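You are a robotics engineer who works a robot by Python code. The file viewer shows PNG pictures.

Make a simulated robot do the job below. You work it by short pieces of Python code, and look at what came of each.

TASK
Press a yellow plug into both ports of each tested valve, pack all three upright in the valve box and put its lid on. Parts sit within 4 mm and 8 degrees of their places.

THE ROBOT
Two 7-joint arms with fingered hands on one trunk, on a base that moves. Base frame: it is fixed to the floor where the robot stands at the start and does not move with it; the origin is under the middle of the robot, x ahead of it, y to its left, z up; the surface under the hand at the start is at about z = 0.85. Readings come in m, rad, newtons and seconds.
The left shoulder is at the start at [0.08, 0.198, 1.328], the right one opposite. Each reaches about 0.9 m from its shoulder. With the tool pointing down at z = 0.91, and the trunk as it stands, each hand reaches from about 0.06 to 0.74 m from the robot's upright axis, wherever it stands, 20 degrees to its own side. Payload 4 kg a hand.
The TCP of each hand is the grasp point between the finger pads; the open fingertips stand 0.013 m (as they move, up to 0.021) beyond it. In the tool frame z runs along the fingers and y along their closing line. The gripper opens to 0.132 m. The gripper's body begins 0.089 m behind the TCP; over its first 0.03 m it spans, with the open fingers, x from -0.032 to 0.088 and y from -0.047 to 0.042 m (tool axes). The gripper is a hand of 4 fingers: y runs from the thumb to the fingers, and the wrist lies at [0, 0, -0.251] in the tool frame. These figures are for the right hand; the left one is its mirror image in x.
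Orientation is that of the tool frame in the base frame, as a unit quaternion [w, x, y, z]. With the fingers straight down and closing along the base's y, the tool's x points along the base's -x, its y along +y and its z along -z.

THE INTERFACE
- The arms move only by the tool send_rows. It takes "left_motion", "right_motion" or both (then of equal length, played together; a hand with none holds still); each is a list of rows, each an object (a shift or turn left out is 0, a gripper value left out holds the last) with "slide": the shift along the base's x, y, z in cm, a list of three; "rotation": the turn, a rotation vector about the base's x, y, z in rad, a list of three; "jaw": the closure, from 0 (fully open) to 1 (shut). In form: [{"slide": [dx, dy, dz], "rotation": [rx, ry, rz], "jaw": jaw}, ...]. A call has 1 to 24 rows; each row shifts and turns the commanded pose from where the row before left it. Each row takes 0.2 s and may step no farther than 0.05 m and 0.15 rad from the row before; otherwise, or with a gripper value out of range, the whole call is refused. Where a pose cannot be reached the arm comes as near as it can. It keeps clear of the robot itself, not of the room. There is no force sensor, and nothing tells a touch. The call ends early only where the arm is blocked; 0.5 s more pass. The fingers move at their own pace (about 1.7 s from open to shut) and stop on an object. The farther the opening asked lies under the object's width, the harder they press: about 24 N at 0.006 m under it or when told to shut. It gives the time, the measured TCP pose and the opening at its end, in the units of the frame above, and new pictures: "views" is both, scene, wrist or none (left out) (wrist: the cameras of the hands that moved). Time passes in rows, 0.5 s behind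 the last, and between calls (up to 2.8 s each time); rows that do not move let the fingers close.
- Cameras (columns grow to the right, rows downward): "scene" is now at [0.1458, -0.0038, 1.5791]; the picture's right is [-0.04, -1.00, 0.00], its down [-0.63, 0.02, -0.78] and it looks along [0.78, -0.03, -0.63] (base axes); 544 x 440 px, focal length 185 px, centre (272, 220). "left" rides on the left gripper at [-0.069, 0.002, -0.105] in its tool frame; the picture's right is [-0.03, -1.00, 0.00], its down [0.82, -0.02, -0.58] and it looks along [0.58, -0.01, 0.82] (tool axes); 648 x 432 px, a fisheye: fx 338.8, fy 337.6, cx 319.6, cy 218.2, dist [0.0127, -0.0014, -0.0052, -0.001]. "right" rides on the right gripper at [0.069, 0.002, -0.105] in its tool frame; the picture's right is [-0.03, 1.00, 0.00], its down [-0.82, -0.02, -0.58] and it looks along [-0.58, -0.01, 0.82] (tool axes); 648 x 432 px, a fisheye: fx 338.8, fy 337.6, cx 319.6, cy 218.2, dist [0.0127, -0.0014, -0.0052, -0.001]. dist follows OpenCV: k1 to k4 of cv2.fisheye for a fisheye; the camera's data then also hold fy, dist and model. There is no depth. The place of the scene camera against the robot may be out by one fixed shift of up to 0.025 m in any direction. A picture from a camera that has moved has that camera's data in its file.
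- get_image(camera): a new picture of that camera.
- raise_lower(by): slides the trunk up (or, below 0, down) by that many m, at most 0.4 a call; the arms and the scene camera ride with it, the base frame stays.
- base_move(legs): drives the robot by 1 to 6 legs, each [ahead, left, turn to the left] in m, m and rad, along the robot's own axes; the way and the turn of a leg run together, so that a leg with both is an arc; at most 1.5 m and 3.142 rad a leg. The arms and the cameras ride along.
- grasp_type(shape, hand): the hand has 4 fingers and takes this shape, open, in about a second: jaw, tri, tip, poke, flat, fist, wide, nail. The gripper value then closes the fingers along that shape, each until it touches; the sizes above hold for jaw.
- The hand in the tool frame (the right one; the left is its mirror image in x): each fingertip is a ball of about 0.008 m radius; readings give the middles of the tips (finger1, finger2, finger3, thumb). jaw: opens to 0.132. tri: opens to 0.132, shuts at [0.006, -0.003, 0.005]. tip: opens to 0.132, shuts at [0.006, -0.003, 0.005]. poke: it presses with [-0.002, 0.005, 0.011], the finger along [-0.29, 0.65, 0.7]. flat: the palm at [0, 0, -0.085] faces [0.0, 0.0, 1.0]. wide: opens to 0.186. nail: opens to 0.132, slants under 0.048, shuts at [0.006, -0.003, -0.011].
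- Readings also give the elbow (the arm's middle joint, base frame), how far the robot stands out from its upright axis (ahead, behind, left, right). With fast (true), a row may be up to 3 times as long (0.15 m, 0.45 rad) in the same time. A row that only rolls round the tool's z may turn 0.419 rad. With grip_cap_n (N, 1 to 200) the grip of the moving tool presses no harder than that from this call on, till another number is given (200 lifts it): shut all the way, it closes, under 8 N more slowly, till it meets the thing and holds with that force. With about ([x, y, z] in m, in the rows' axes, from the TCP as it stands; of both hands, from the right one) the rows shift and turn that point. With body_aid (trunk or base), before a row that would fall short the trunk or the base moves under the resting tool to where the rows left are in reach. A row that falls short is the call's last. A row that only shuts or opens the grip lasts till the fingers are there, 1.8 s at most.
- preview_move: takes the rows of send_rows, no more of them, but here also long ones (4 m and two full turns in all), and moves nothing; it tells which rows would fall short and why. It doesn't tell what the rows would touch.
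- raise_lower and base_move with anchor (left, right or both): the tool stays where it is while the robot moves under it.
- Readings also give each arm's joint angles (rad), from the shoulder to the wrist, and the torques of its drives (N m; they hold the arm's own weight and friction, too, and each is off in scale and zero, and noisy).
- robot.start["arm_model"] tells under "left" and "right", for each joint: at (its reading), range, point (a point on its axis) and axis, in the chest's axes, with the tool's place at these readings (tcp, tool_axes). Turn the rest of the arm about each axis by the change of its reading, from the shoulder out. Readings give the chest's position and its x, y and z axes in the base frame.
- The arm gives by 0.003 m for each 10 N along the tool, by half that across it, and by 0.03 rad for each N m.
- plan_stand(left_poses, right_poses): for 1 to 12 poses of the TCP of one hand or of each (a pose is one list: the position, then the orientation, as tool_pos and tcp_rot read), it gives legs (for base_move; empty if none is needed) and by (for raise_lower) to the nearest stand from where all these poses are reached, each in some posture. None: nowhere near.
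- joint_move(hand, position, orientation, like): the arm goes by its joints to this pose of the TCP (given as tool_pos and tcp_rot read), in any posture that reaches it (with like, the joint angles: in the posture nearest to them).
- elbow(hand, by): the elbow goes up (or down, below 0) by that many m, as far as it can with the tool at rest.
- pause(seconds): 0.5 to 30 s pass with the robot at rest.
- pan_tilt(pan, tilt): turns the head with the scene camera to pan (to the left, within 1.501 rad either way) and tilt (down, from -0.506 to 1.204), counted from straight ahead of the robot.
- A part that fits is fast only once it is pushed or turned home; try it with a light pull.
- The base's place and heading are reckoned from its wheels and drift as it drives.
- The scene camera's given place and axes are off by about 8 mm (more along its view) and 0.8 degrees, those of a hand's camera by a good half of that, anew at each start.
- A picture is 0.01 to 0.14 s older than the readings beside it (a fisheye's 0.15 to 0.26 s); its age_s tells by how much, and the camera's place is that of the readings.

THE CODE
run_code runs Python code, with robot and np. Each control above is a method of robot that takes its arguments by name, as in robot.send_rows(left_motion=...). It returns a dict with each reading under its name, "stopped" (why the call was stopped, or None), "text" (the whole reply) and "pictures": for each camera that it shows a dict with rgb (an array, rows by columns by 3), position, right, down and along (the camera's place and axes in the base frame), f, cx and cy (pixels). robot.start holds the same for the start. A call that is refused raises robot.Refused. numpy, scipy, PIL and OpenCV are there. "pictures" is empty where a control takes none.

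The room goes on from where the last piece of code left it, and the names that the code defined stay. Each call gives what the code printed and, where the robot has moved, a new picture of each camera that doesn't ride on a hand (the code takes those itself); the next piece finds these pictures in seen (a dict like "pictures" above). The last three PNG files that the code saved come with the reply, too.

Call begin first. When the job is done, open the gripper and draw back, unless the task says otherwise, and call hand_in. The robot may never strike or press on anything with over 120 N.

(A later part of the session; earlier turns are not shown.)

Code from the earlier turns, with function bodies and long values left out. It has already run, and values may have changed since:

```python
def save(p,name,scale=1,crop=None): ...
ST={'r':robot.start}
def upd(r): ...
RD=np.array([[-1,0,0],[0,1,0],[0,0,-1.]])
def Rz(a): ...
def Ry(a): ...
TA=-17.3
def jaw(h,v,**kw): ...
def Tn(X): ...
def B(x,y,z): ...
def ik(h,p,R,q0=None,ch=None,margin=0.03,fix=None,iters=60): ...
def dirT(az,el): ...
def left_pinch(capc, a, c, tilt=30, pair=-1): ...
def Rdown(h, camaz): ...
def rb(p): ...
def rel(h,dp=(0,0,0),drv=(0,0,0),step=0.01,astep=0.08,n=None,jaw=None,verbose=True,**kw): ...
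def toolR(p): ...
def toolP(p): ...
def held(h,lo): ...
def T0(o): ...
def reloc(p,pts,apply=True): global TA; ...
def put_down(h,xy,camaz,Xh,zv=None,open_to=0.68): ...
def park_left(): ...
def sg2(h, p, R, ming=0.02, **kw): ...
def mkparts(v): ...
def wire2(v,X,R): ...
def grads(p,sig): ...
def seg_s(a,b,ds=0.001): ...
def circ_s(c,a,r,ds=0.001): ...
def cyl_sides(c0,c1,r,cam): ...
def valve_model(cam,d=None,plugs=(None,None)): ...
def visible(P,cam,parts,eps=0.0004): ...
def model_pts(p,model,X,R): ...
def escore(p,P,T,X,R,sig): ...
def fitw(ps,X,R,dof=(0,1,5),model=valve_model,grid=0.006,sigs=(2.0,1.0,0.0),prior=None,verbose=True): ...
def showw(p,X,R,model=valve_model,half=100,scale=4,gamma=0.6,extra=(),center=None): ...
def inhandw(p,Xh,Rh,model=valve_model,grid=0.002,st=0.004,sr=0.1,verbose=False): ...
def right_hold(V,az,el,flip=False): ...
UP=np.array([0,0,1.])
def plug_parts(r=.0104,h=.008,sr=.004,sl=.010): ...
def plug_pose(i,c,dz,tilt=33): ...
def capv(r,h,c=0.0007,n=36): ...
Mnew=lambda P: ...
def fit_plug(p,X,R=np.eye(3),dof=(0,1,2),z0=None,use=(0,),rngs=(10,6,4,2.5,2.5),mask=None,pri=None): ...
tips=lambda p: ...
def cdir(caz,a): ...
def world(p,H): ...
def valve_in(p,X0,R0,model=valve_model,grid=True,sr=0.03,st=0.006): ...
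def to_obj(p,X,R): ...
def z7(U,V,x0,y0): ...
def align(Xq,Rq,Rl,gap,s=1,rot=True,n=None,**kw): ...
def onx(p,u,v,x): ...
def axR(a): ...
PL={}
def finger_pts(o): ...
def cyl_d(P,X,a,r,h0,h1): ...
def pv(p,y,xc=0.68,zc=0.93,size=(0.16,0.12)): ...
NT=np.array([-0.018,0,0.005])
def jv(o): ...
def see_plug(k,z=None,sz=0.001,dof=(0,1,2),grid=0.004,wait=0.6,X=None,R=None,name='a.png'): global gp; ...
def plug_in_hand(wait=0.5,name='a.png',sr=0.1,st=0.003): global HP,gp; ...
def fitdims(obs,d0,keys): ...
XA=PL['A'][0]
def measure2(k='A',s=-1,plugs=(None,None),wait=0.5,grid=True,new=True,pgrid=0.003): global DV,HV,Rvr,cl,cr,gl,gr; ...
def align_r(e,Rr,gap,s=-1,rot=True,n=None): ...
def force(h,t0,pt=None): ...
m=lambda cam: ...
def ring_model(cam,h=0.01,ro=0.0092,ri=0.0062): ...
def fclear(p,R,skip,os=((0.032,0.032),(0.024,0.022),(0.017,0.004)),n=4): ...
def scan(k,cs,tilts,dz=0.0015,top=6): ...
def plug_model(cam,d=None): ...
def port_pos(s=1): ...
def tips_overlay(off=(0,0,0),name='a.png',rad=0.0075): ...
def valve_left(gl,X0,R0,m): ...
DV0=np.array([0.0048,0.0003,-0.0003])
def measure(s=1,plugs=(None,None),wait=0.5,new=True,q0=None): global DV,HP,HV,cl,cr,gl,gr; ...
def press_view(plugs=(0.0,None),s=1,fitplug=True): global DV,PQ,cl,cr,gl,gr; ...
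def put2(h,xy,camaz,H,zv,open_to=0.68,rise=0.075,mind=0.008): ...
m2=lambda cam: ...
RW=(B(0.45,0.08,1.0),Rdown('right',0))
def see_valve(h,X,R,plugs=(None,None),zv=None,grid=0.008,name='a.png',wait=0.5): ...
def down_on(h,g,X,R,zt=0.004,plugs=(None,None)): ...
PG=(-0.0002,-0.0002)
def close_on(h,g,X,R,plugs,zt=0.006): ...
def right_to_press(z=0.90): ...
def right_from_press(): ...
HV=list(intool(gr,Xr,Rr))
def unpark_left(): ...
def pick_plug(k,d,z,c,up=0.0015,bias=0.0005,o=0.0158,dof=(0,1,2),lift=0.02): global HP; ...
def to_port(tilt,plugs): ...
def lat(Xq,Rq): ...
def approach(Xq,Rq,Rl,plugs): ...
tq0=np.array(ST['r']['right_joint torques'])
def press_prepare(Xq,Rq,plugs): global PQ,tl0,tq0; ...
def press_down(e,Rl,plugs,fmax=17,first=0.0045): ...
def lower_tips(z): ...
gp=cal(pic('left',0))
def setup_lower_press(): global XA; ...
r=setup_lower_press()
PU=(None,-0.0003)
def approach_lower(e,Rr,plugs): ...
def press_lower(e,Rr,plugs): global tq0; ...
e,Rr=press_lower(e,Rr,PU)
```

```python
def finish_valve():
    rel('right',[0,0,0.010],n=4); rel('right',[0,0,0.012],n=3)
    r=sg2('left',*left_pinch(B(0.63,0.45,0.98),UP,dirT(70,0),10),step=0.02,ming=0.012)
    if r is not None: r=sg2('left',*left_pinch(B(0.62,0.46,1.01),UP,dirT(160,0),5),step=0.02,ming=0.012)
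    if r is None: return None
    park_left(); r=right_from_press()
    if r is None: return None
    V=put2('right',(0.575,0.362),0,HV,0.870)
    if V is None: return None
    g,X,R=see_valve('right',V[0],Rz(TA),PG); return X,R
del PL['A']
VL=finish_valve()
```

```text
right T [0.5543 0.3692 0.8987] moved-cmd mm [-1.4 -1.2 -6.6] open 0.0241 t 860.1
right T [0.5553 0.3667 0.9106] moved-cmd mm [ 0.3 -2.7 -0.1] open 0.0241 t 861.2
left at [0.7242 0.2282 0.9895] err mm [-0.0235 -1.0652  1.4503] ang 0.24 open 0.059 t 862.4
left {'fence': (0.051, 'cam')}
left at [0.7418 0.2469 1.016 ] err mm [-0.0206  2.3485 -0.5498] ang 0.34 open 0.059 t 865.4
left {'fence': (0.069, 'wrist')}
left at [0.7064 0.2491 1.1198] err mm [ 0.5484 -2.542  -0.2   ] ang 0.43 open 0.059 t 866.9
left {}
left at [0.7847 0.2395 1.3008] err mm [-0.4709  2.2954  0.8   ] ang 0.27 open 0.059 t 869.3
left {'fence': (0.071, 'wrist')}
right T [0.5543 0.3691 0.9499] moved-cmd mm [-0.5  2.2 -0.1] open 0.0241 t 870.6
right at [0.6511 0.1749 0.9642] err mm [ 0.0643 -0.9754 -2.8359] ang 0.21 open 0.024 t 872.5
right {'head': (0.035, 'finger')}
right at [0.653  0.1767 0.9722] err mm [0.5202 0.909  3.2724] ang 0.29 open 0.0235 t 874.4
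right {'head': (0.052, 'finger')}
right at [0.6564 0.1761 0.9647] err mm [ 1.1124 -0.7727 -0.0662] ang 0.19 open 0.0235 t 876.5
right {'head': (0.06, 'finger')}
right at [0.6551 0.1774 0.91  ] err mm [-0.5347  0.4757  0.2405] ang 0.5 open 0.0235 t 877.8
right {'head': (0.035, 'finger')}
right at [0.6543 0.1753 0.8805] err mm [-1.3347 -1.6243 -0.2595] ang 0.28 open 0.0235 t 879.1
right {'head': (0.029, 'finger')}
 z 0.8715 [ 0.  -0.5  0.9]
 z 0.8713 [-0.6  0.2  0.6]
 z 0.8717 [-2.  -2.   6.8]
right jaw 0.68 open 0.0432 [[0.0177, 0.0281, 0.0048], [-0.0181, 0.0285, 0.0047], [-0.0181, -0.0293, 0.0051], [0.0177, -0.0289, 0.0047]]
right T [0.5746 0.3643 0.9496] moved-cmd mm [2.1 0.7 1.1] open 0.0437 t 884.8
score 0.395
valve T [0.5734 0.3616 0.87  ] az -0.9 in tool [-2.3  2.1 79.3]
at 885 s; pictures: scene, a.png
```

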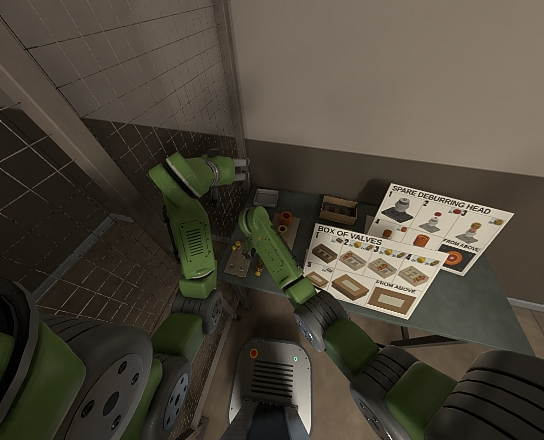

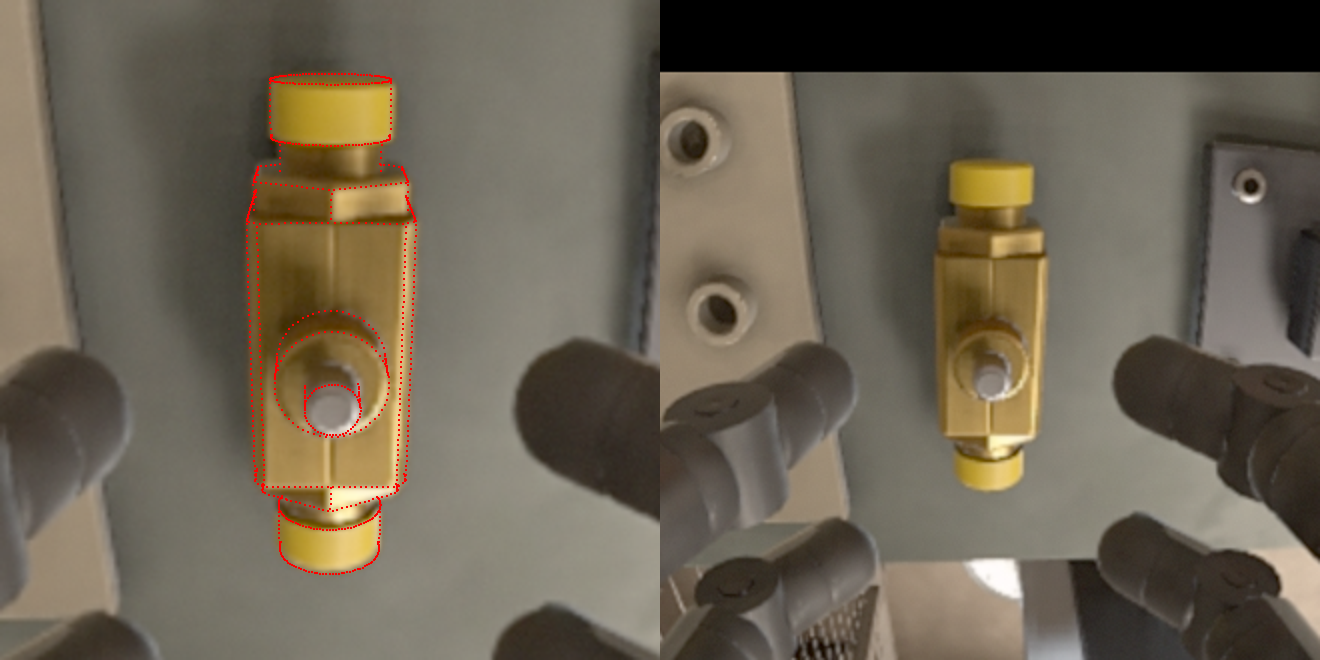

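```python
r=sg2('right',B(0.54,0.33,1.0),Rdown('right',0),step=0.03,ming=0.015)
if r is not None: r=sg2('right',B(0.47,0.22,1.0),Rdown('right',0),step=0.03,ming=0.015)
if r is not None: r=sg2('right',*RW,step=0.03,ming=0.015)
if r is not None:
    upd(robot.raise_lower(by=-0.06)); print(ST['r']['chest position'])
    r=sg2('left',B(0.62,0.43,1.08),Rz(TA+5)@Ry(-30)@RD@Rz(-175),step=0.03)
    jaw('left',jv(0.046),grip_cap_n=200)
if r is not None: r=sg2('left',B(0.576,0.362,0.945),Rdown('left',180),step=0.03)
if r is not None:
    g,X,R=see_valve('left',VL[0]+DV0,VL[1],PG,name='c.png')
    g,X,R=down_on('left',g,X,R,zt=0.006,plugs=PG)
    HL=close_on('left',g,X,R,PG)
```

```text
right at [0.6099 0.1552 0.9989] err mm [-2.7434  0.0579 -1.1   ] ang 0.62 open 0.0438 t 886.4
right {'head': (0.054, 'finger')}
right at [0.5158 0.07   0.999 ] err mm [ 2.9079 -1.1797 -1.    ] ang 0.28 open 0.0438 t 887.9
right {'sheet1': (0.07, 'cam')}
right at [ 0.4511 -0.0559  1.0008] err mm [-0.7506  0.4897  0.8   ] ang 0.13 open 0.0438 t 889.5
right {'sheet1': (0.076, 'cam')}
[0.1911, 0.1502, 1.3705]
left at [0.7168 0.2256 1.0818] err mm [-2.1377 -0.967   1.8   ] ang 0.33 open 0.059 t 892.9
left {}
left jaw 0.6515151515151516 open 0.0452 [[-0.0177, 0.0306, 0.0047], [0.0177, 0.0314, 0.0047], [0.0178, -0.0308, 0.0048], [-0.0185, -0.0315, 0.0047]]
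left at [0.6543 0.1724 0.9438] err mm [-2.2794 -2.481  -1.2   ] ang 0.2 open 0.0456 t 895.7
left {'head': (0.039, 'finger')}
score 0.369
valve T [0.5744 0.3634 0.8657] az -1.4 in tool [-0.5 -2.9 76.8]
left T [0.5776 0.3651 0.8717] moved-cmd mm [ 1.7  2.5 -1.2] open 0.0456 t 898.3
score 0.367
valve T [0.5743 0.3617 0.8648] az -1.3 in tool [-1.6  2.6  6.1]
left T [0.5753 0.3614 0.8719] moved-cmd mm [-0.7 -0.9  0.1] open 0.0456 t 899.5
left jaw 1.0 open 0.0235 [[-0.0182, 0.0192, 0.0048], [0.0179, 0.0186, 0.0049], [0.0181, -0.0174, 0.0052], [-0.0181, -0.0181, 0.005]]
left T [0.5744 0.3613 0.8776] moved-cmd mm [-0.9  0.3 -0.8] open 0.0235 t 903.9
score 0.391
in hand [-0.1 -0.1  5.6] [[1.0, -0.004, 0.007], [-0.004, -1.0, 0.014], [0.007, -0.014, -1.0]] 0.0235 [[-0.0182, 0.0192, 0.0048], [0.0179, 0.0186, 0.0049], [0.0181, -0.0174, 0.0052], [-0.0181, -0.0181, 0.005]]
at 904 s; pictures: scene, c.png, a.png, b.png
```

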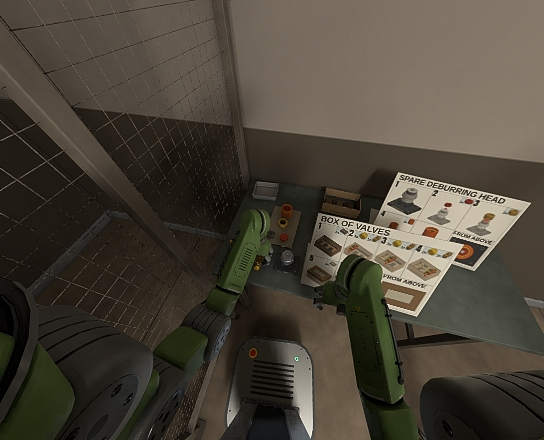

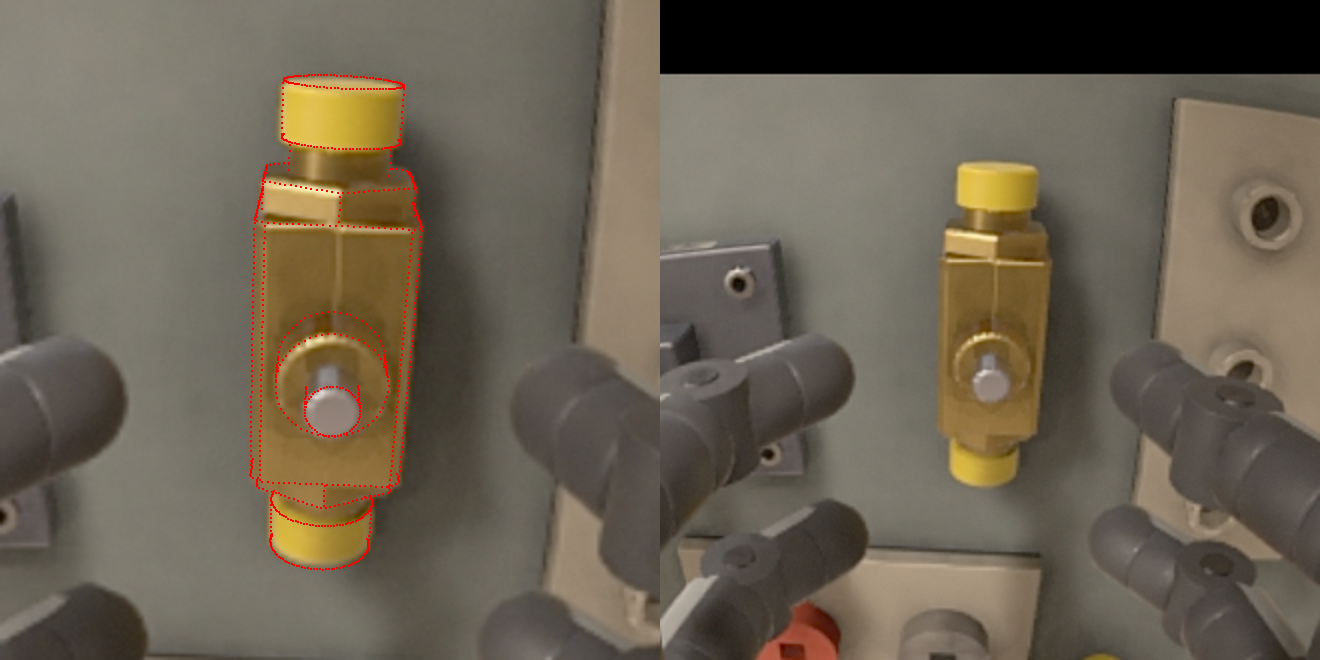

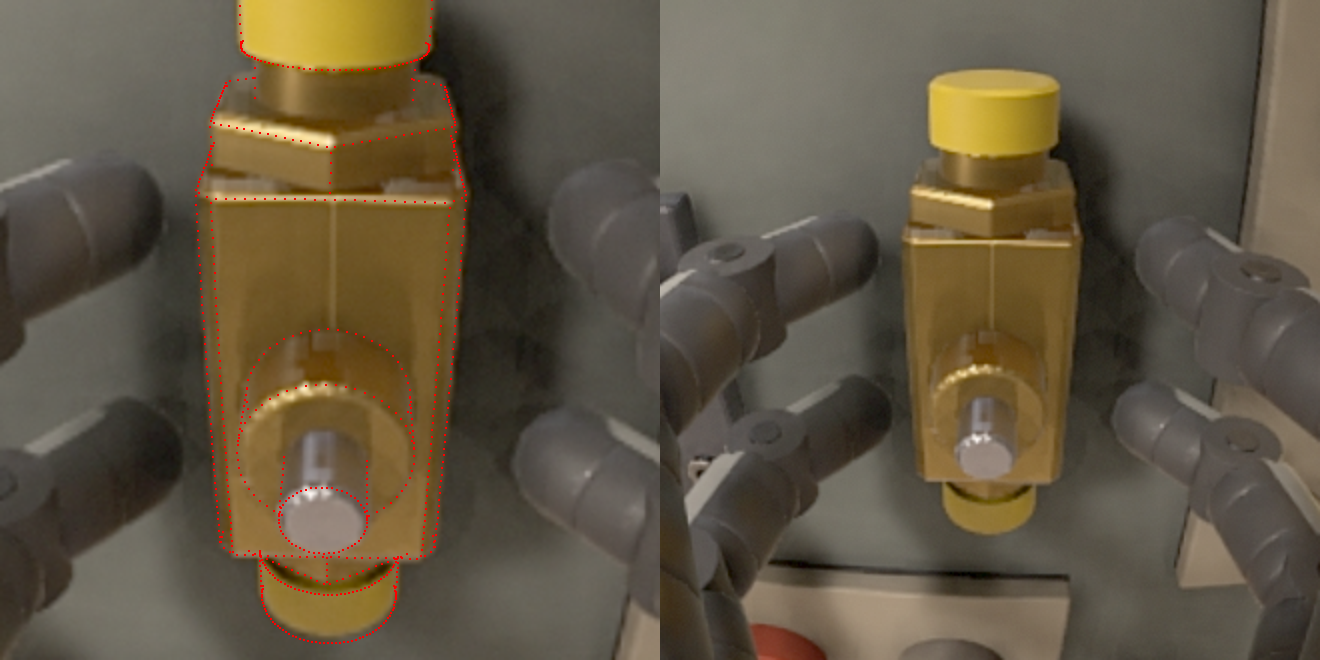

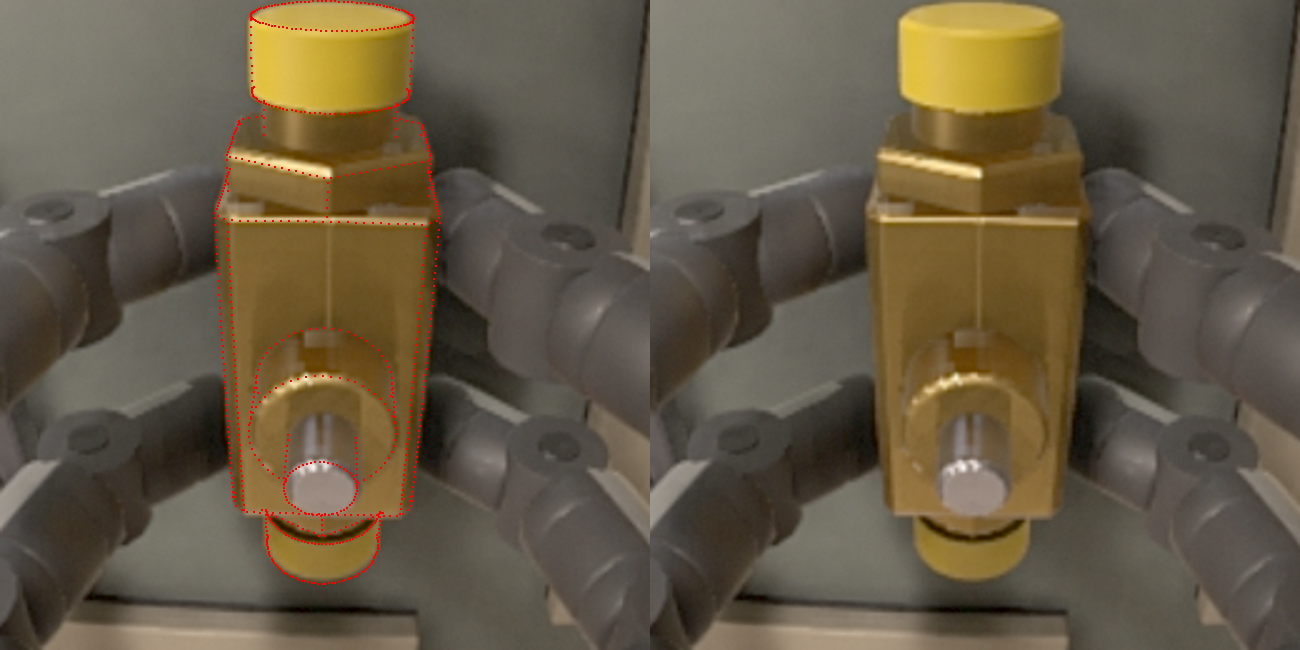

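```python
rel('left',[0,0,0.035],step=0.009); held('left',0.02)
r=sg2('left',B(0.65,0.405,0.935),Rdown('left',180),step=0.012)
if r is not None and held('left',0.02): r=sg2('left',B(0.745,0.49,0.935),Rdown('left',180),step=0.012)
if r is not None and held('left',0.02):
    VL=put2('left',(0.755,0.495),180,HL,0.8668,open_to=jv(0.040))
    g,X,R=see_valve('left',*VL,PG); VL=(X,R)
XS,RS=PL['S']; ql=np.array([0,0.4,0.1,1.1,2.0,2.3,2.6])
for c in (285,291,297,303):
  for tilt in (5,12,20):
    p,R=left_pinch(XS+[0,0,0.002],UP,dirT(c,0),tilt); q,e=ik('left',p,R,ql,margin=0.03); print(c,tilt,fclear(p,R,'S',os=((0.030,0.030),(0.024,0.022),(0.017,0.004)),n=3),round(e,4),q[6].round(2))
scan('0',range(170,230,5),(10,15,20))
```

```text
left T [0.574  0.3615 0.9134] moved-cmd mm [-0.2  0.4  0.7] open 0.0235 t 905.6
left at [0.7413 0.1943 0.9345] err mm [ 1.2346  0.5753 -0.5   ] ang 0.23 open 0.0236 t 907.6
left {}
left at [0.8569 0.2457 0.934 ] err mm [ 0.7257 -0.6435 -1.    ] ang 0.23 open 0.0236 t 910.3
left {'fence': (0.04, 'wrist')}
left at [0.866  0.2482 0.9082] err mm [-1.2254  0.1033  0.832 ] ang 0.32 open 0.0236 t 911.2
left {'fence': (0.032, 'wrist')}
left at [0.8676 0.2474 0.8768] err mm [ 0.3746 -0.6967 -1.568 ] ang 0.34 open 0.0236 t 912.8
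left {'fence': (0.032, 'wrist')}
 z 0.8723 [ 0.8  0.1 -0.6]
 z 0.8689 [ 1.   0.  -0.8]
 z 0.8663 [ 0.   0.1 -0.2]
 z 0.8659 [-0.3 -0.1  0.7]
 z 0.8655 [-0.3  0.5  5.3]
left jaw 0.696969696969697 open 0.0402 [[-0.0181, 0.0279, 0.0053], [0.0184, 0.0278, 0.0045], [0.0173, -0.0275, 0.0053], [-0.0177, -0.0269, 0.0055]]
left T [0.755  0.4935 0.9441] moved-cmd mm [ 1.  -1.4  0.6] open 0.0407 t 918.9
score 0.34
valve T [0.7542 0.4928 0.8657] az -0.2 in tool [-0.6 -0.8 76.7]
285 5 {'p0': -1.5, 'board': 3.7, 'ring': 4.5} 0.0 2.26
285 12 {'p0': -2.4, 'board': 3.7, 'ring': 4.2} 0.0 2.29
285 20 {'p0': -3.5, 'ring': 3.7, 'board': 3.7} 0.0 2.33
291 5 {'p0': 1.0, 'ring': 3.5, 'board': 3.7} 0.0 2.36
291 12 {'p0': 0.0, 'ring': 3.3, 'board': 3.7} 0.0 2.37
291 20 {'p0': -1.0, 'ring': 3.1, 'board': 3.7} 0.0 2.4
297 5 {'ring': 3.1, 'p0': 3.2, 'board': 3.7} 0.0 2.45
297 12 {'p0': 2.5, 'ring': 3.0, 'board': 3.7} 0.0 2.45
297 20 {'p0': 1.5, 'ring': 2.9, 'board': 3.7} 0.0 2.47
303 5 {'ring': 3.2, 'board': 3.7, 'p0': 5.2} 0.0 2.54
303 12 {'ring': 3.3, 'board': 3.7, 'p0': 4.8} 0.0 2.53
303 20 {'ring': 3.3, 'board': 3.7, 'p0': 3.9} 0.0 2.53
0 3.9 195 10 {'pS': 3.9, 'ring': 4.5, 'fence': 27.7} 0.031 [0.05 0.23 0.19 1.45 2.41 2.11 0.91]
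0 3.9 195 15 {'pS': 3.9, 'ring': 4.5, 'fence': 28.9} 0.032 [0.04 0.17 0.19 1.55 2.46 2.01 0.97]
0 3.9 195 20 {'pS': 3.9, 'ring': 4.5, 'fence': 30.1} 0.033 [0.04 0.11 0.18 1.63 2.51 1.9  1.03]
0 3.5 190 10 {'ring': 3.5, 'pS': 5.2, 'fence': 29.2} 0.032 [0.05 0.23 0.19 1.46 2.42 2.11 0.82]
0 3.5 190 15 {'ring': 3.5, 'pS': 5.2, 'fence': 30.0} 0.033 [0.05 0.17 0.19 1.55 2.48 2.01 0.88]
0 3.5 190 20 {'ring': 3.5, 'pS': 5.2, 'fence': 30.8} 0.034 [0.06 0.11 0.17 1.63 2.54 1.9  0.94]
at 919 s; pictures: scene, a.png
```

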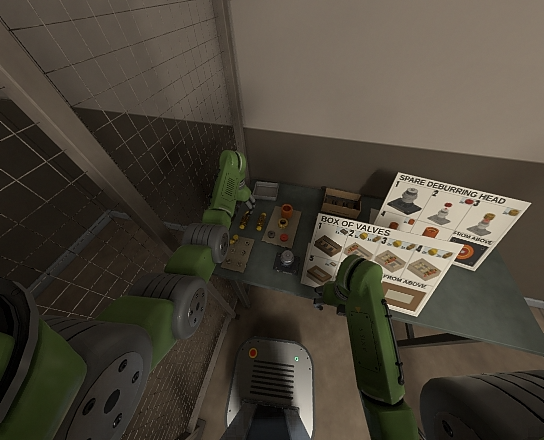

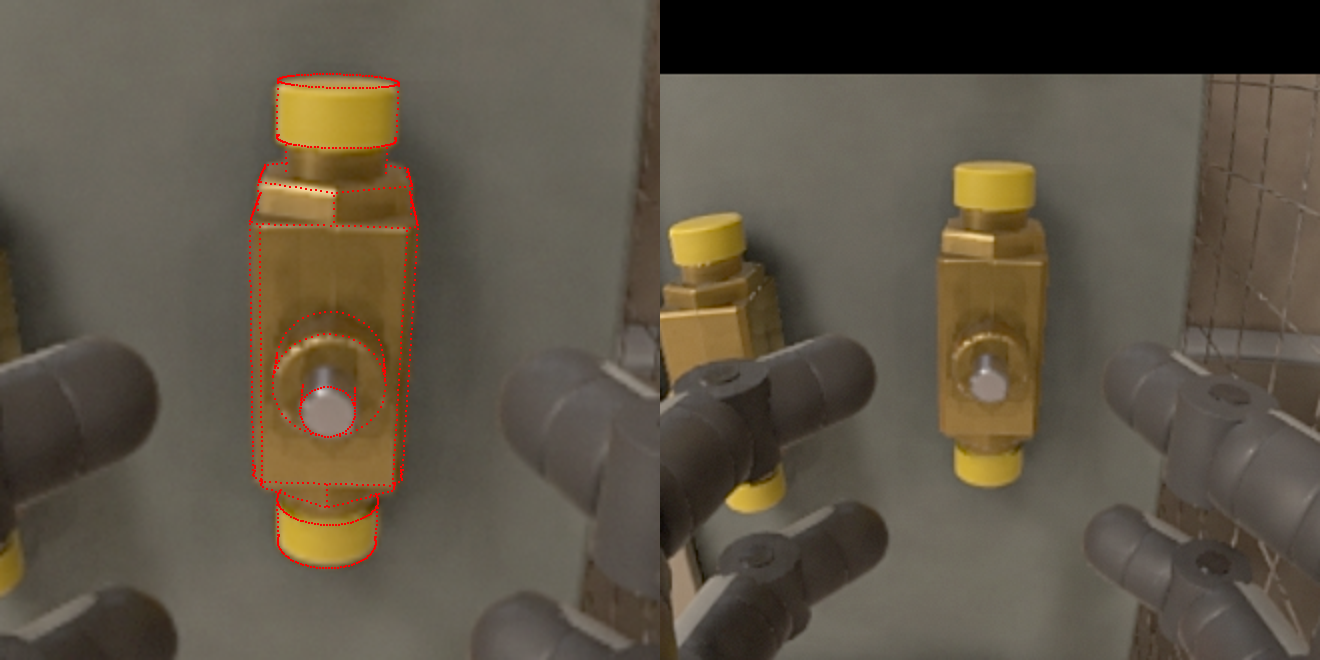

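```python
jaw('left',jv(0.030),grip_cap_n=6)
r=sg2('left',B(0.66,0.48,0.95),Rdown('left',240),step=0.02)
if r is not None: r=sg2('left',*left_pinch(PL['S'][0]+[0,0,0.035],UP,dirT(301,0),6),step=0.012,mind=0.01)
d=see_plug('0',0.8725,name='c.png',dof=range(5))
PL['S']=(PL['S'][0],axR(dirT(117,0)))
d=see_plug('S',0.8685,name='b.png',dof=(0,1,2,5),wait=0)
p,R=left_pinch(PL['S'][0]+[0,0,0.001],UP,dirT(301,0),6); print(fclear(p,R,'S',os=((0.030,0.030),(0.024,0.022),(0.017,0.004)),n=4))
save(gp,'a.png',2)
```

```text
left jaw 0.7727272727272727 open 0.0315 [[-0.0182, 0.0222, 0.0048], [0.0181, 0.022, 0.0054], [0.0176, -0.022, 0.0048], [-0.0186, -0.0227, 0.0051]]
left at [0.7722 0.2629 0.95  ] err mm [0.1152 0.6205 0.    ] ang 0.34 open 0.0314 t 922.7
left {'fence': (0.051, 'wrist')}
left at [0.7412 0.3187 0.9102] err mm [-0.644   0.8226  1.148 ] ang 0.45 open 0.0314 t 924.9
left {'fence': (0.02, 'finger')}
score 0.539
0 T [0.6458 0.4988 0.8734] plug-tip mm: camside 21.0 closing 14.6 up -29.7 in tool [-41.9  14.6  32.4] axis [0.147 0.051 0.988]
score 0.406
S T [0.6199 0.5102 0.8691] plug-tip mm: camside -2.2 closing -1.6 up -34.0 in tool [-19.2  -1.6  39.1] axis [-0.478  0.879  0.   ]
{'ring': 1.9, 'board': 4.6, 'p0': 5.2, 'table': 10.6}
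at 925 s; pictures: scene, c.png, b.png, a.png
```

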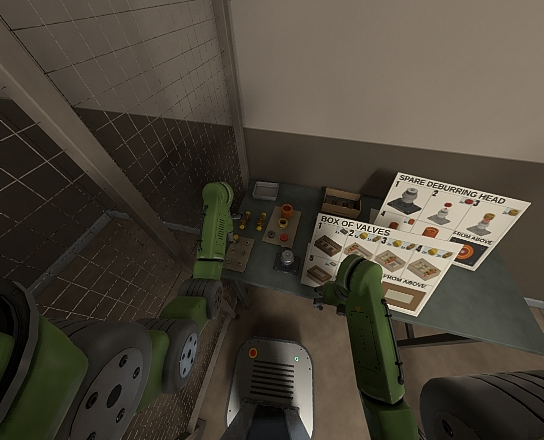

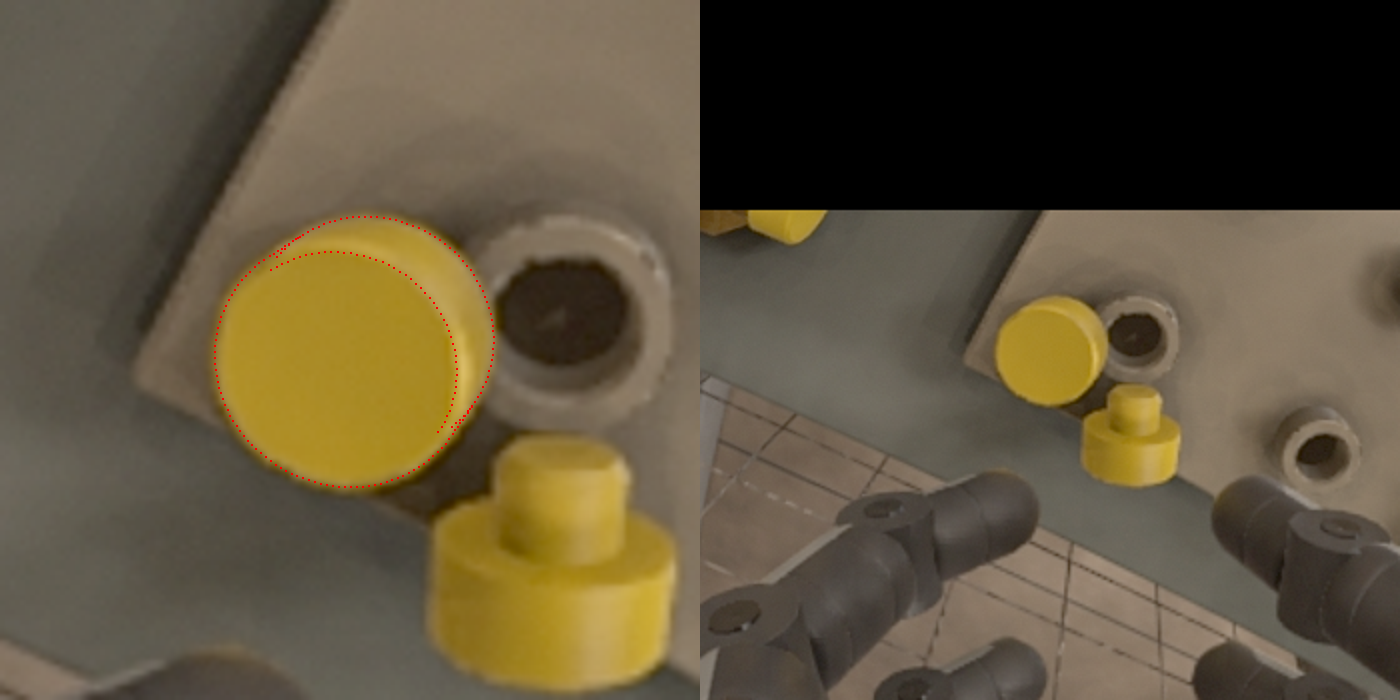

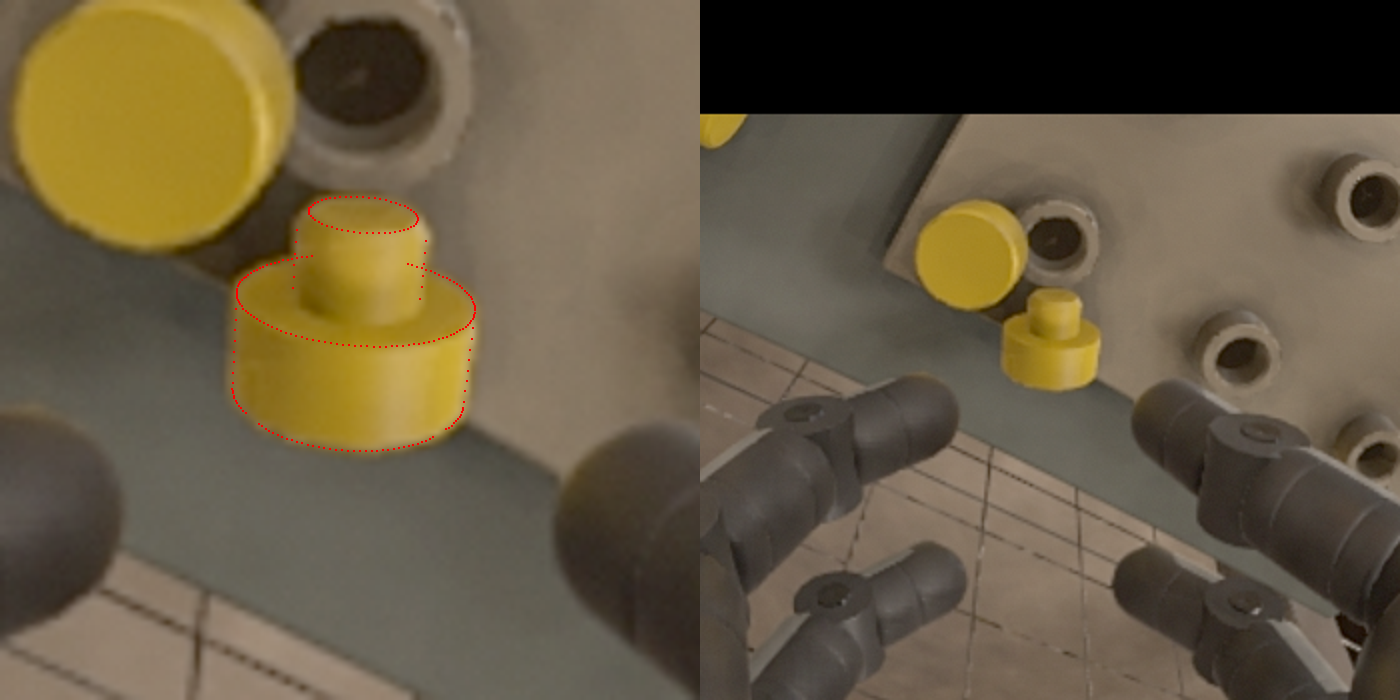

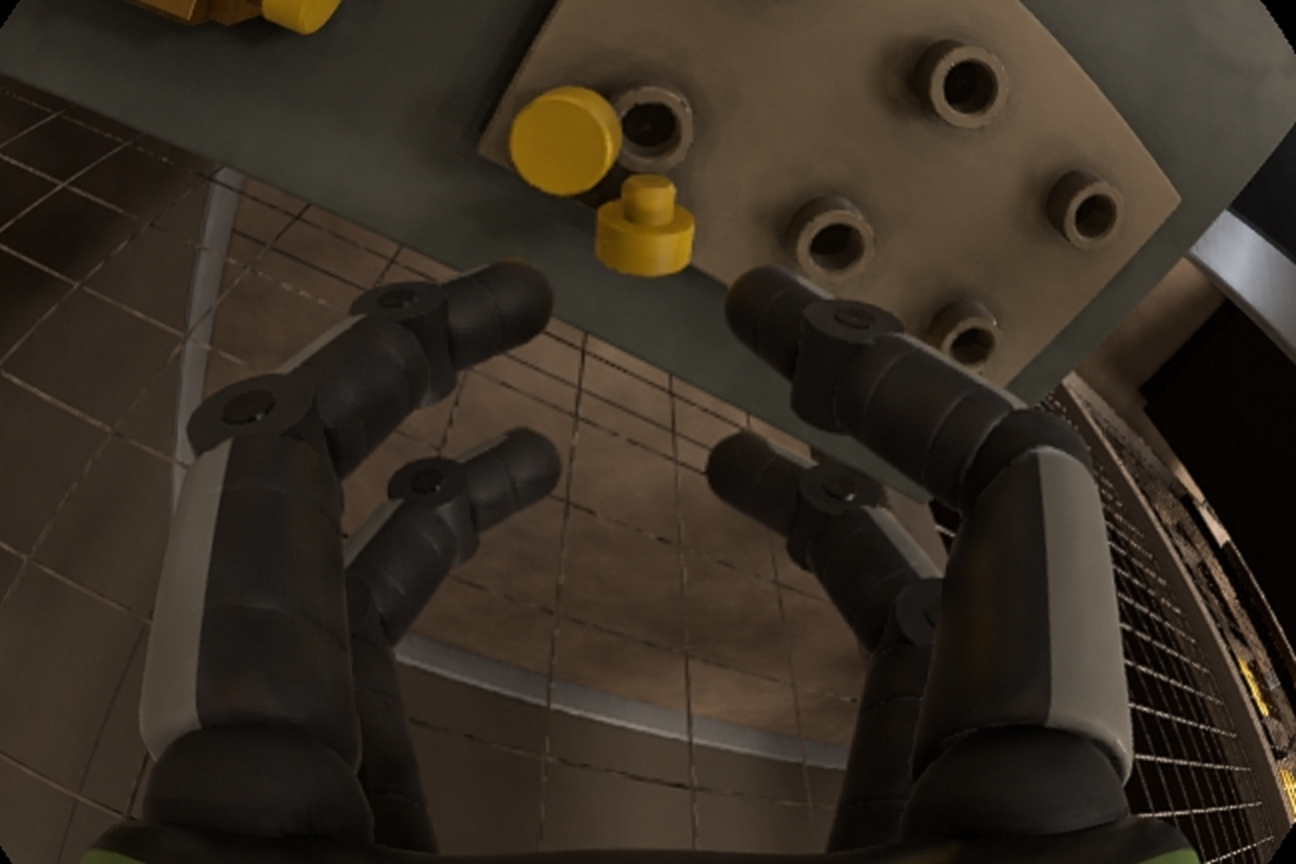

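```python
rel('left',d+[0,0,0.015],step=0.006)
d=see_plug('S',0.869,grid=0.002,dof=(0,1,2,5),name='c.png')
X,R=pick_plug('S',d,0.869,301,up=0.0005,bias=-0.0005,o=0.0165,dof=(0,1,2,5),lift=0.022)
```

```text
left T [0.6121 0.5249 0.8915] moved-cmd mm [ 0.9 -0.8  0.3] open 0.0314 t 926.7
score 0.402
S T [0.6207 0.5079 0.8696] plug-tip mm: camside -0.1 closing -0.4 up -13.9 in tool [-19.3  -0.4  18.8] axis [-0.47   0.883  0.   ]
left T [0.6104 0.5246 0.8773] moved-cmd mm [-1.3  0.6  0.6] open 0.0314 t 928.3
score 0.434
S T [0.6213 0.5087 0.8698] plug-tip mm: camside 1.0 closing 0.2 up -0.5 in tool [-19.    0.2   5.4] axis [-0.476  0.879  0.   ]
left jaw 0.875 open 0.0181 [[-0.0178, 0.0151, 0.0065], [0.0185, 0.0085, 0.0018], [0.0176, -0.0083, 0.002], [-0.0186, -0.0178, 0.0048]]
left T [0.6102 0.5245 0.8822] moved-cmd mm [-0.1  0.1 -1.4] open 0.0166 t 932.3
left T [0.611  0.5249 0.9052] moved-cmd mm [0.9 0.1 1. ] open 0.0158 t 933.6
score 0.381
in hand [-19.   -1.1   6.5] [0.995 0.023 0.097] world axis [-0.499  0.867  0.002] T [0.6202 0.5087 0.897 ] tips [[-0.0175, 0.0158, 0.0062], [-0.0175, -0.0176, 0.0051]] open 0.0177
at 934 s; pictures: scene, c.png, b.png, a.png
```

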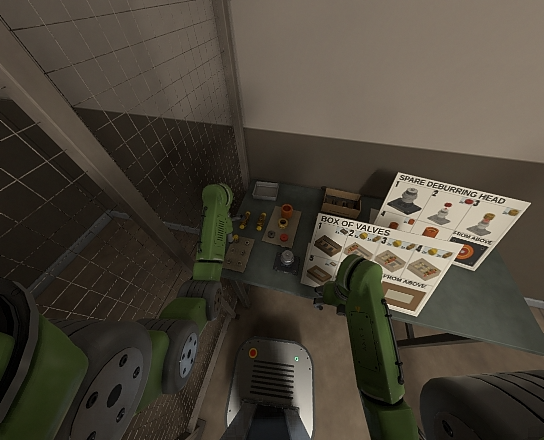

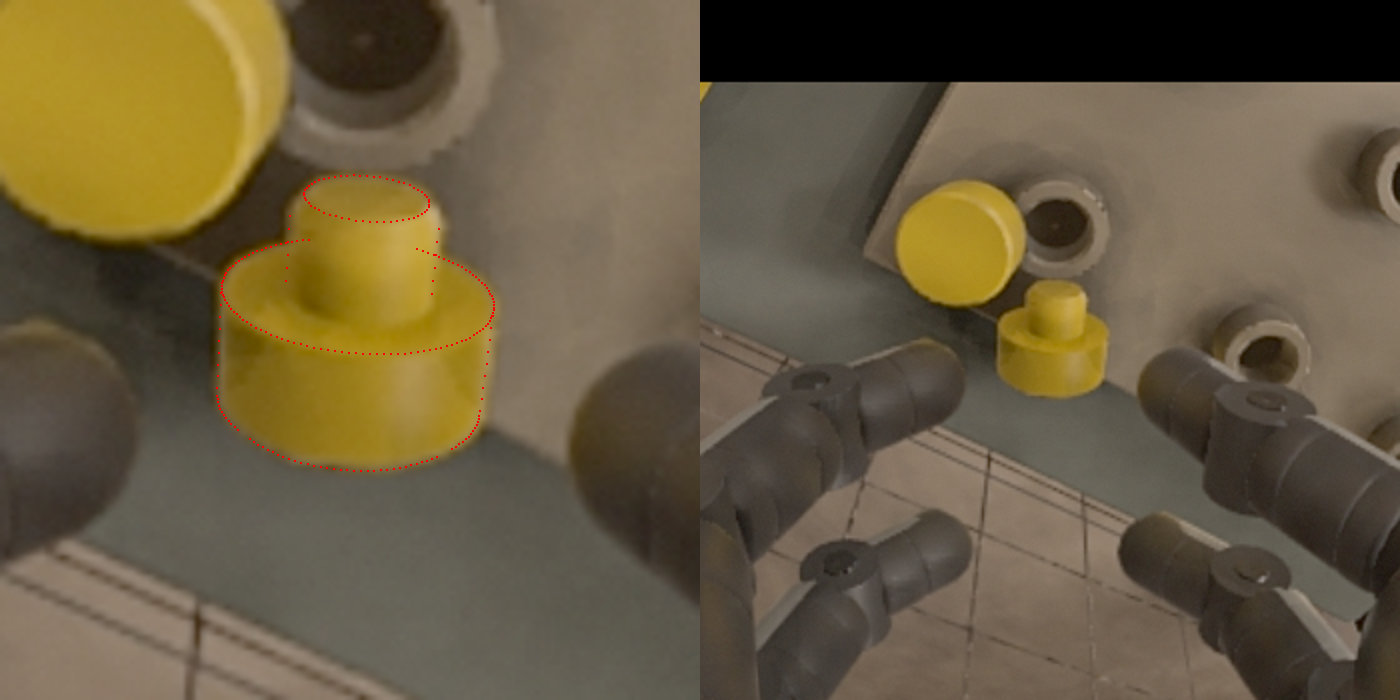

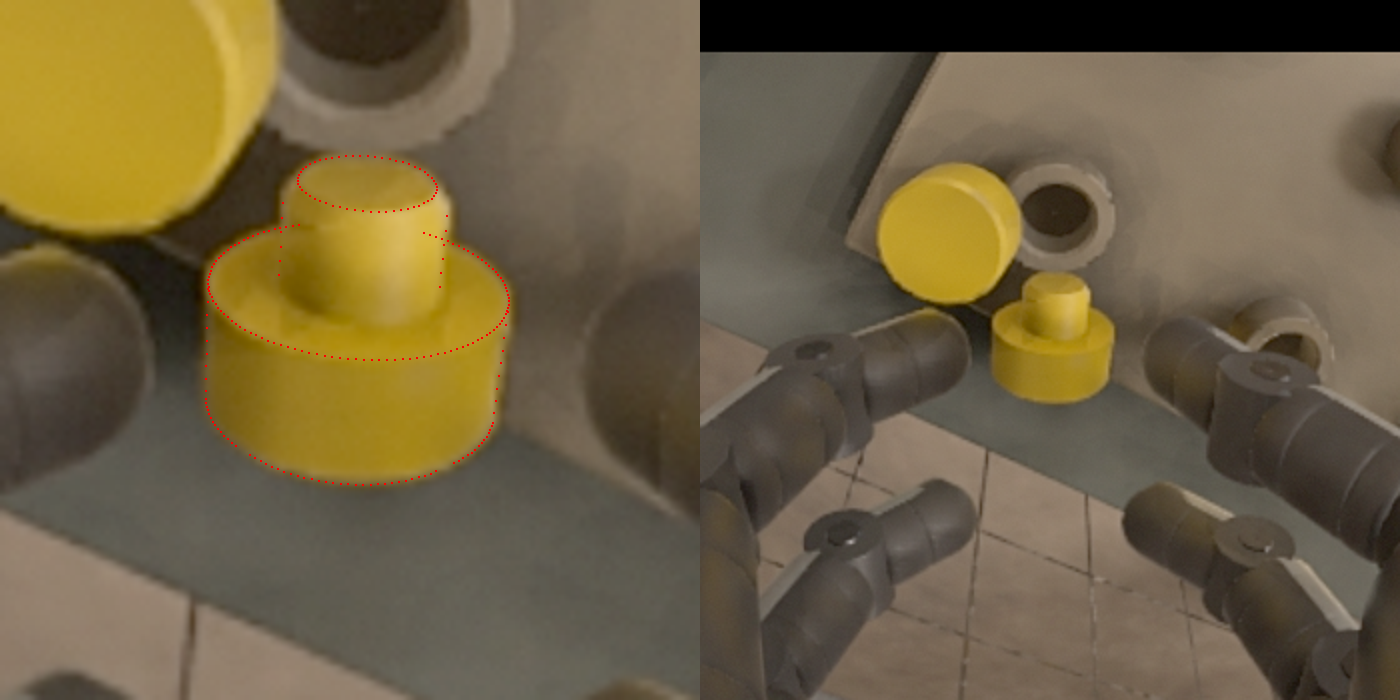

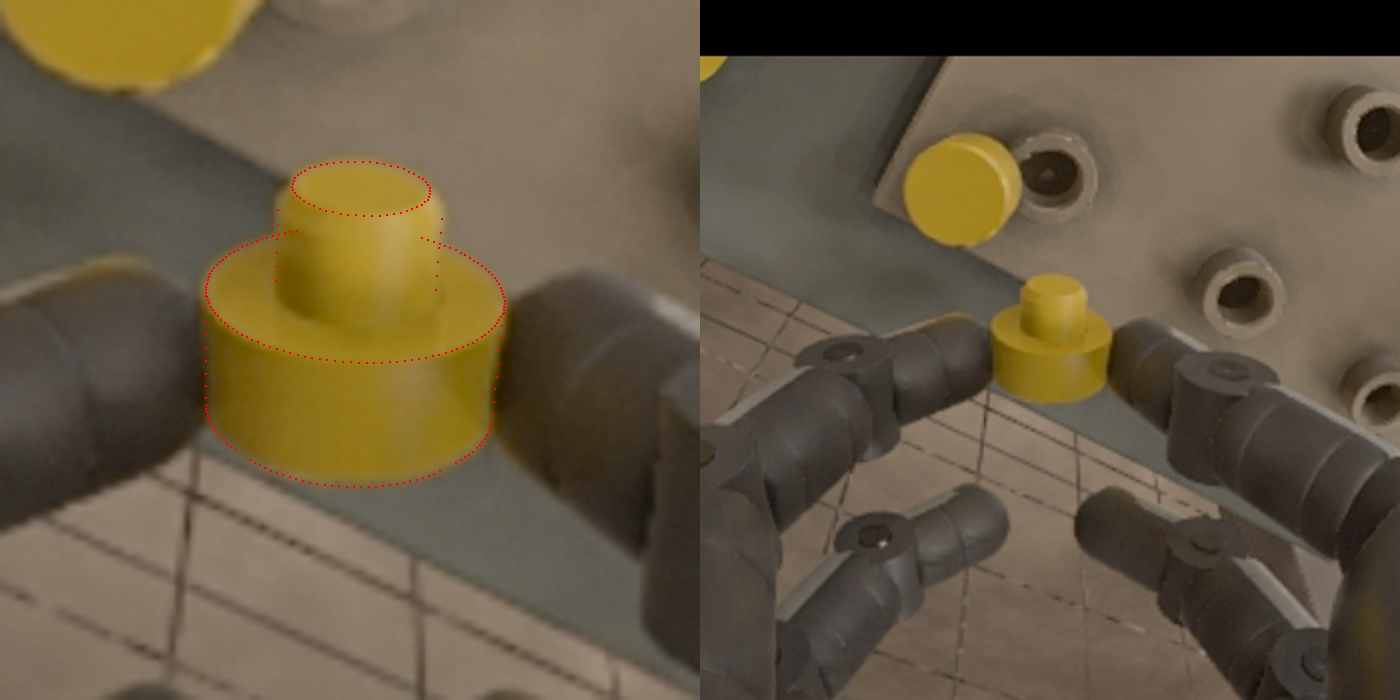

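```python
del PL['S']
r=sg2('left',*left_pinch(B(0.59,0.46,0.893),UP,dirT(260,0),6),step=0.01,astep=0.1,ming=0.012,mind=0.01)
for c,xy in ((185,(0.585,0.41)),(110,(0.58,0.385)),(60,(0.575,0.375)),(15,(0.572,0.372))):
    if r is None or not held('left',0.012): break
    r=sg2('left',*left_pinch(B(*xy,0.885),UP,dirT(c,0),6),step=0.01,astep=0.11,ming=0.012,mind=0.01)
X,R=plug_in_hand(); print(Tn(toolP(gp)+toolR(gp)@NT),ST['r']['left_joint angles'])
```

```text
left at [0.7078 0.279  0.8999] err mm [ 0.4828 -0.6029  0.0459] ang 0.28 open 0.0161 t 936.3
left {'fence': (0.076, 'palm')}
left at [0.6967 0.215  0.8927] err mm [0.177  0.7672 0.8459] ang 0.26 open 0.0161 t 939.1
left {'head': (0.078, 'finger')}
left at [0.6684 0.178  0.8891] err mm [ 0.3349 -0.2633 -2.7541] ang 0.23 open 0.0161 t 941.9
left {'head': (0.058, 'finger')}
left at [0.6466 0.1759 0.8921] err mm [-0.1209  0.0711  0.2459] ang 0.26 open 0.0161 t 944.0
left {'head': (0.037, 'finger')}
left at [0.638  0.1863 0.8928] err mm [-0.3976 -0.0603  0.9459] ang 0.13 open 0.0161 t 946.6
left {'head': (0.04, 'finger')}
score 0.424
in hand [-18.9  -1.    6.6] [0.997 0.024 0.073] world axis [-0.971 -0.236  0.032] T [0.5737 0.3706 0.8843] tips [[-0.0182, 0.0158, 0.0052], [-0.018, -0.0189, 0.0062]] open 0.0161
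[0.5728 0.3714 0.886 ] [-0.229, -0.307, 1.026, 1.072, 2.253, 2.419, -2.142]
at 947 s; pictures: scene, a.png
```

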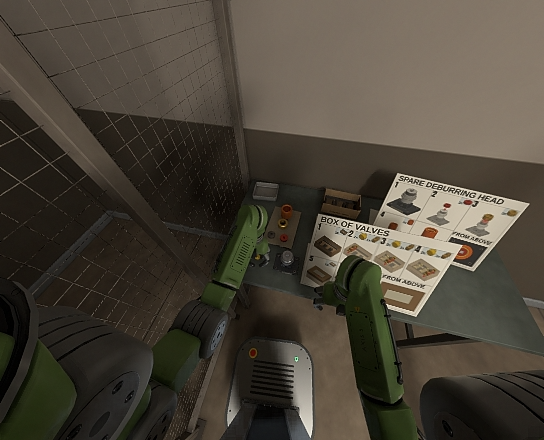

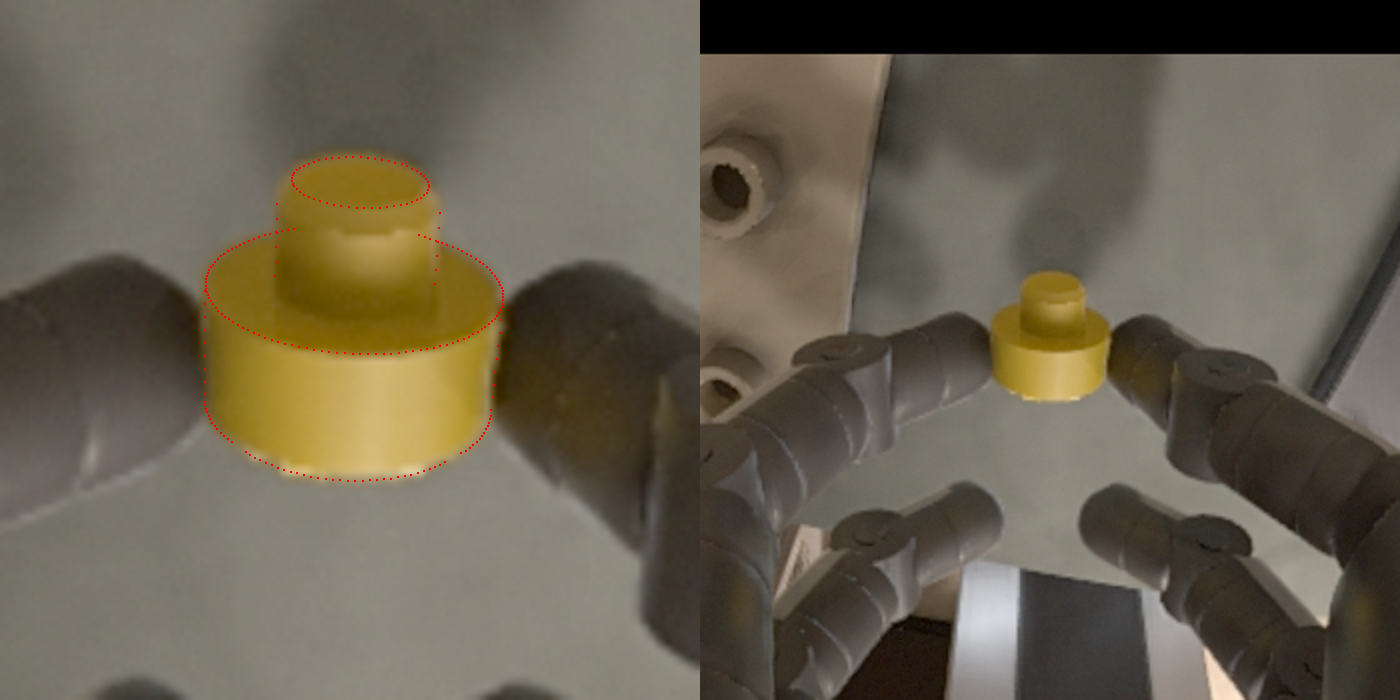

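```python
lower_tips(0.868); lower_tips(0.8622)
X,R=plug_in_hand(name='c.png')
jaw('left',jv(0.032)); upd(robot.pause(seconds=0.7))
rel('left',[0,0,0.025],step=0.007)
upd(robot.raise_lower(by=0.06)); print(ST['r']['chest position'])
PL['S']=(np.r_[X[:2],0.8622],axR(dirT(194,0)))
for c in (100,195):
    r=sg2('left',*left_pinch(PL['S'][0]+[0,0,0.05 if c==100 else 0.02],UP,dirT(c,0),3),step=0.015,astep=0.13,ming=0.012,mind=0.01)
d=see_plug('S',0.8618,grid=0.006,dof=(0,1,2,5))
```

```text
left T [0.5562 0.3682 0.8736] moved-cmd mm [ 1.4  0.4 -1.3] open 0.0161 t 949.0
tip z 0.8667210398115403
left T [0.5574 0.3675 0.8691] moved-cmd mm [ 1. -1.  0.] open 0.0161 t 949.7
tip z 0.8622210398115402
score 0.472
in hand [-19.3  -1.    5.9] [0.996 0.018 0.082] world axis [-0.97  -0.244  0.023] T [0.5757 0.3718 0.8616] tips [[-0.0182, 0.0158, 0.0052], [-0.018, -0.0189, 0.0062]] open 0.0161
left jaw 0.7575757575757576 open 0.0331 [[-0.0186, 0.0246, 0.005], [0.0175, 0.0229, 0.0047], [0.0182, -0.0229, 0.0054], [-0.018, -0.0235, 0.005]]
left T [0.5562 0.3666 0.8941] moved-cmd mm [-1.3 -0.7 -0.1] open 0.0324 t 953.3
[0.1908, 0.1489, 1.4257]
left at [0.657  0.168  0.9165] err mm [ 0.1072  1.2823 -1.6352] ang 0.14 open 0.0324 t 957.4
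left {'head': (0.05, 'finger')}
left at [0.6755 0.183  0.8902] err mm [-1.3843 -0.5278  2.0648] ang 0.26 open 0.0324 t 960.4
left {'head': (0.038, 'finger')}
score 0.485
S T [0.5743 0.3721 0.8613] plug-tip mm: camside 0.9 closing -1.0 up -22.0 in tool [-20.   -1.   26.9] axis [-0.972 -0.233  0.   ]
at 961 s; pictures: scene, c.png, a.png
```

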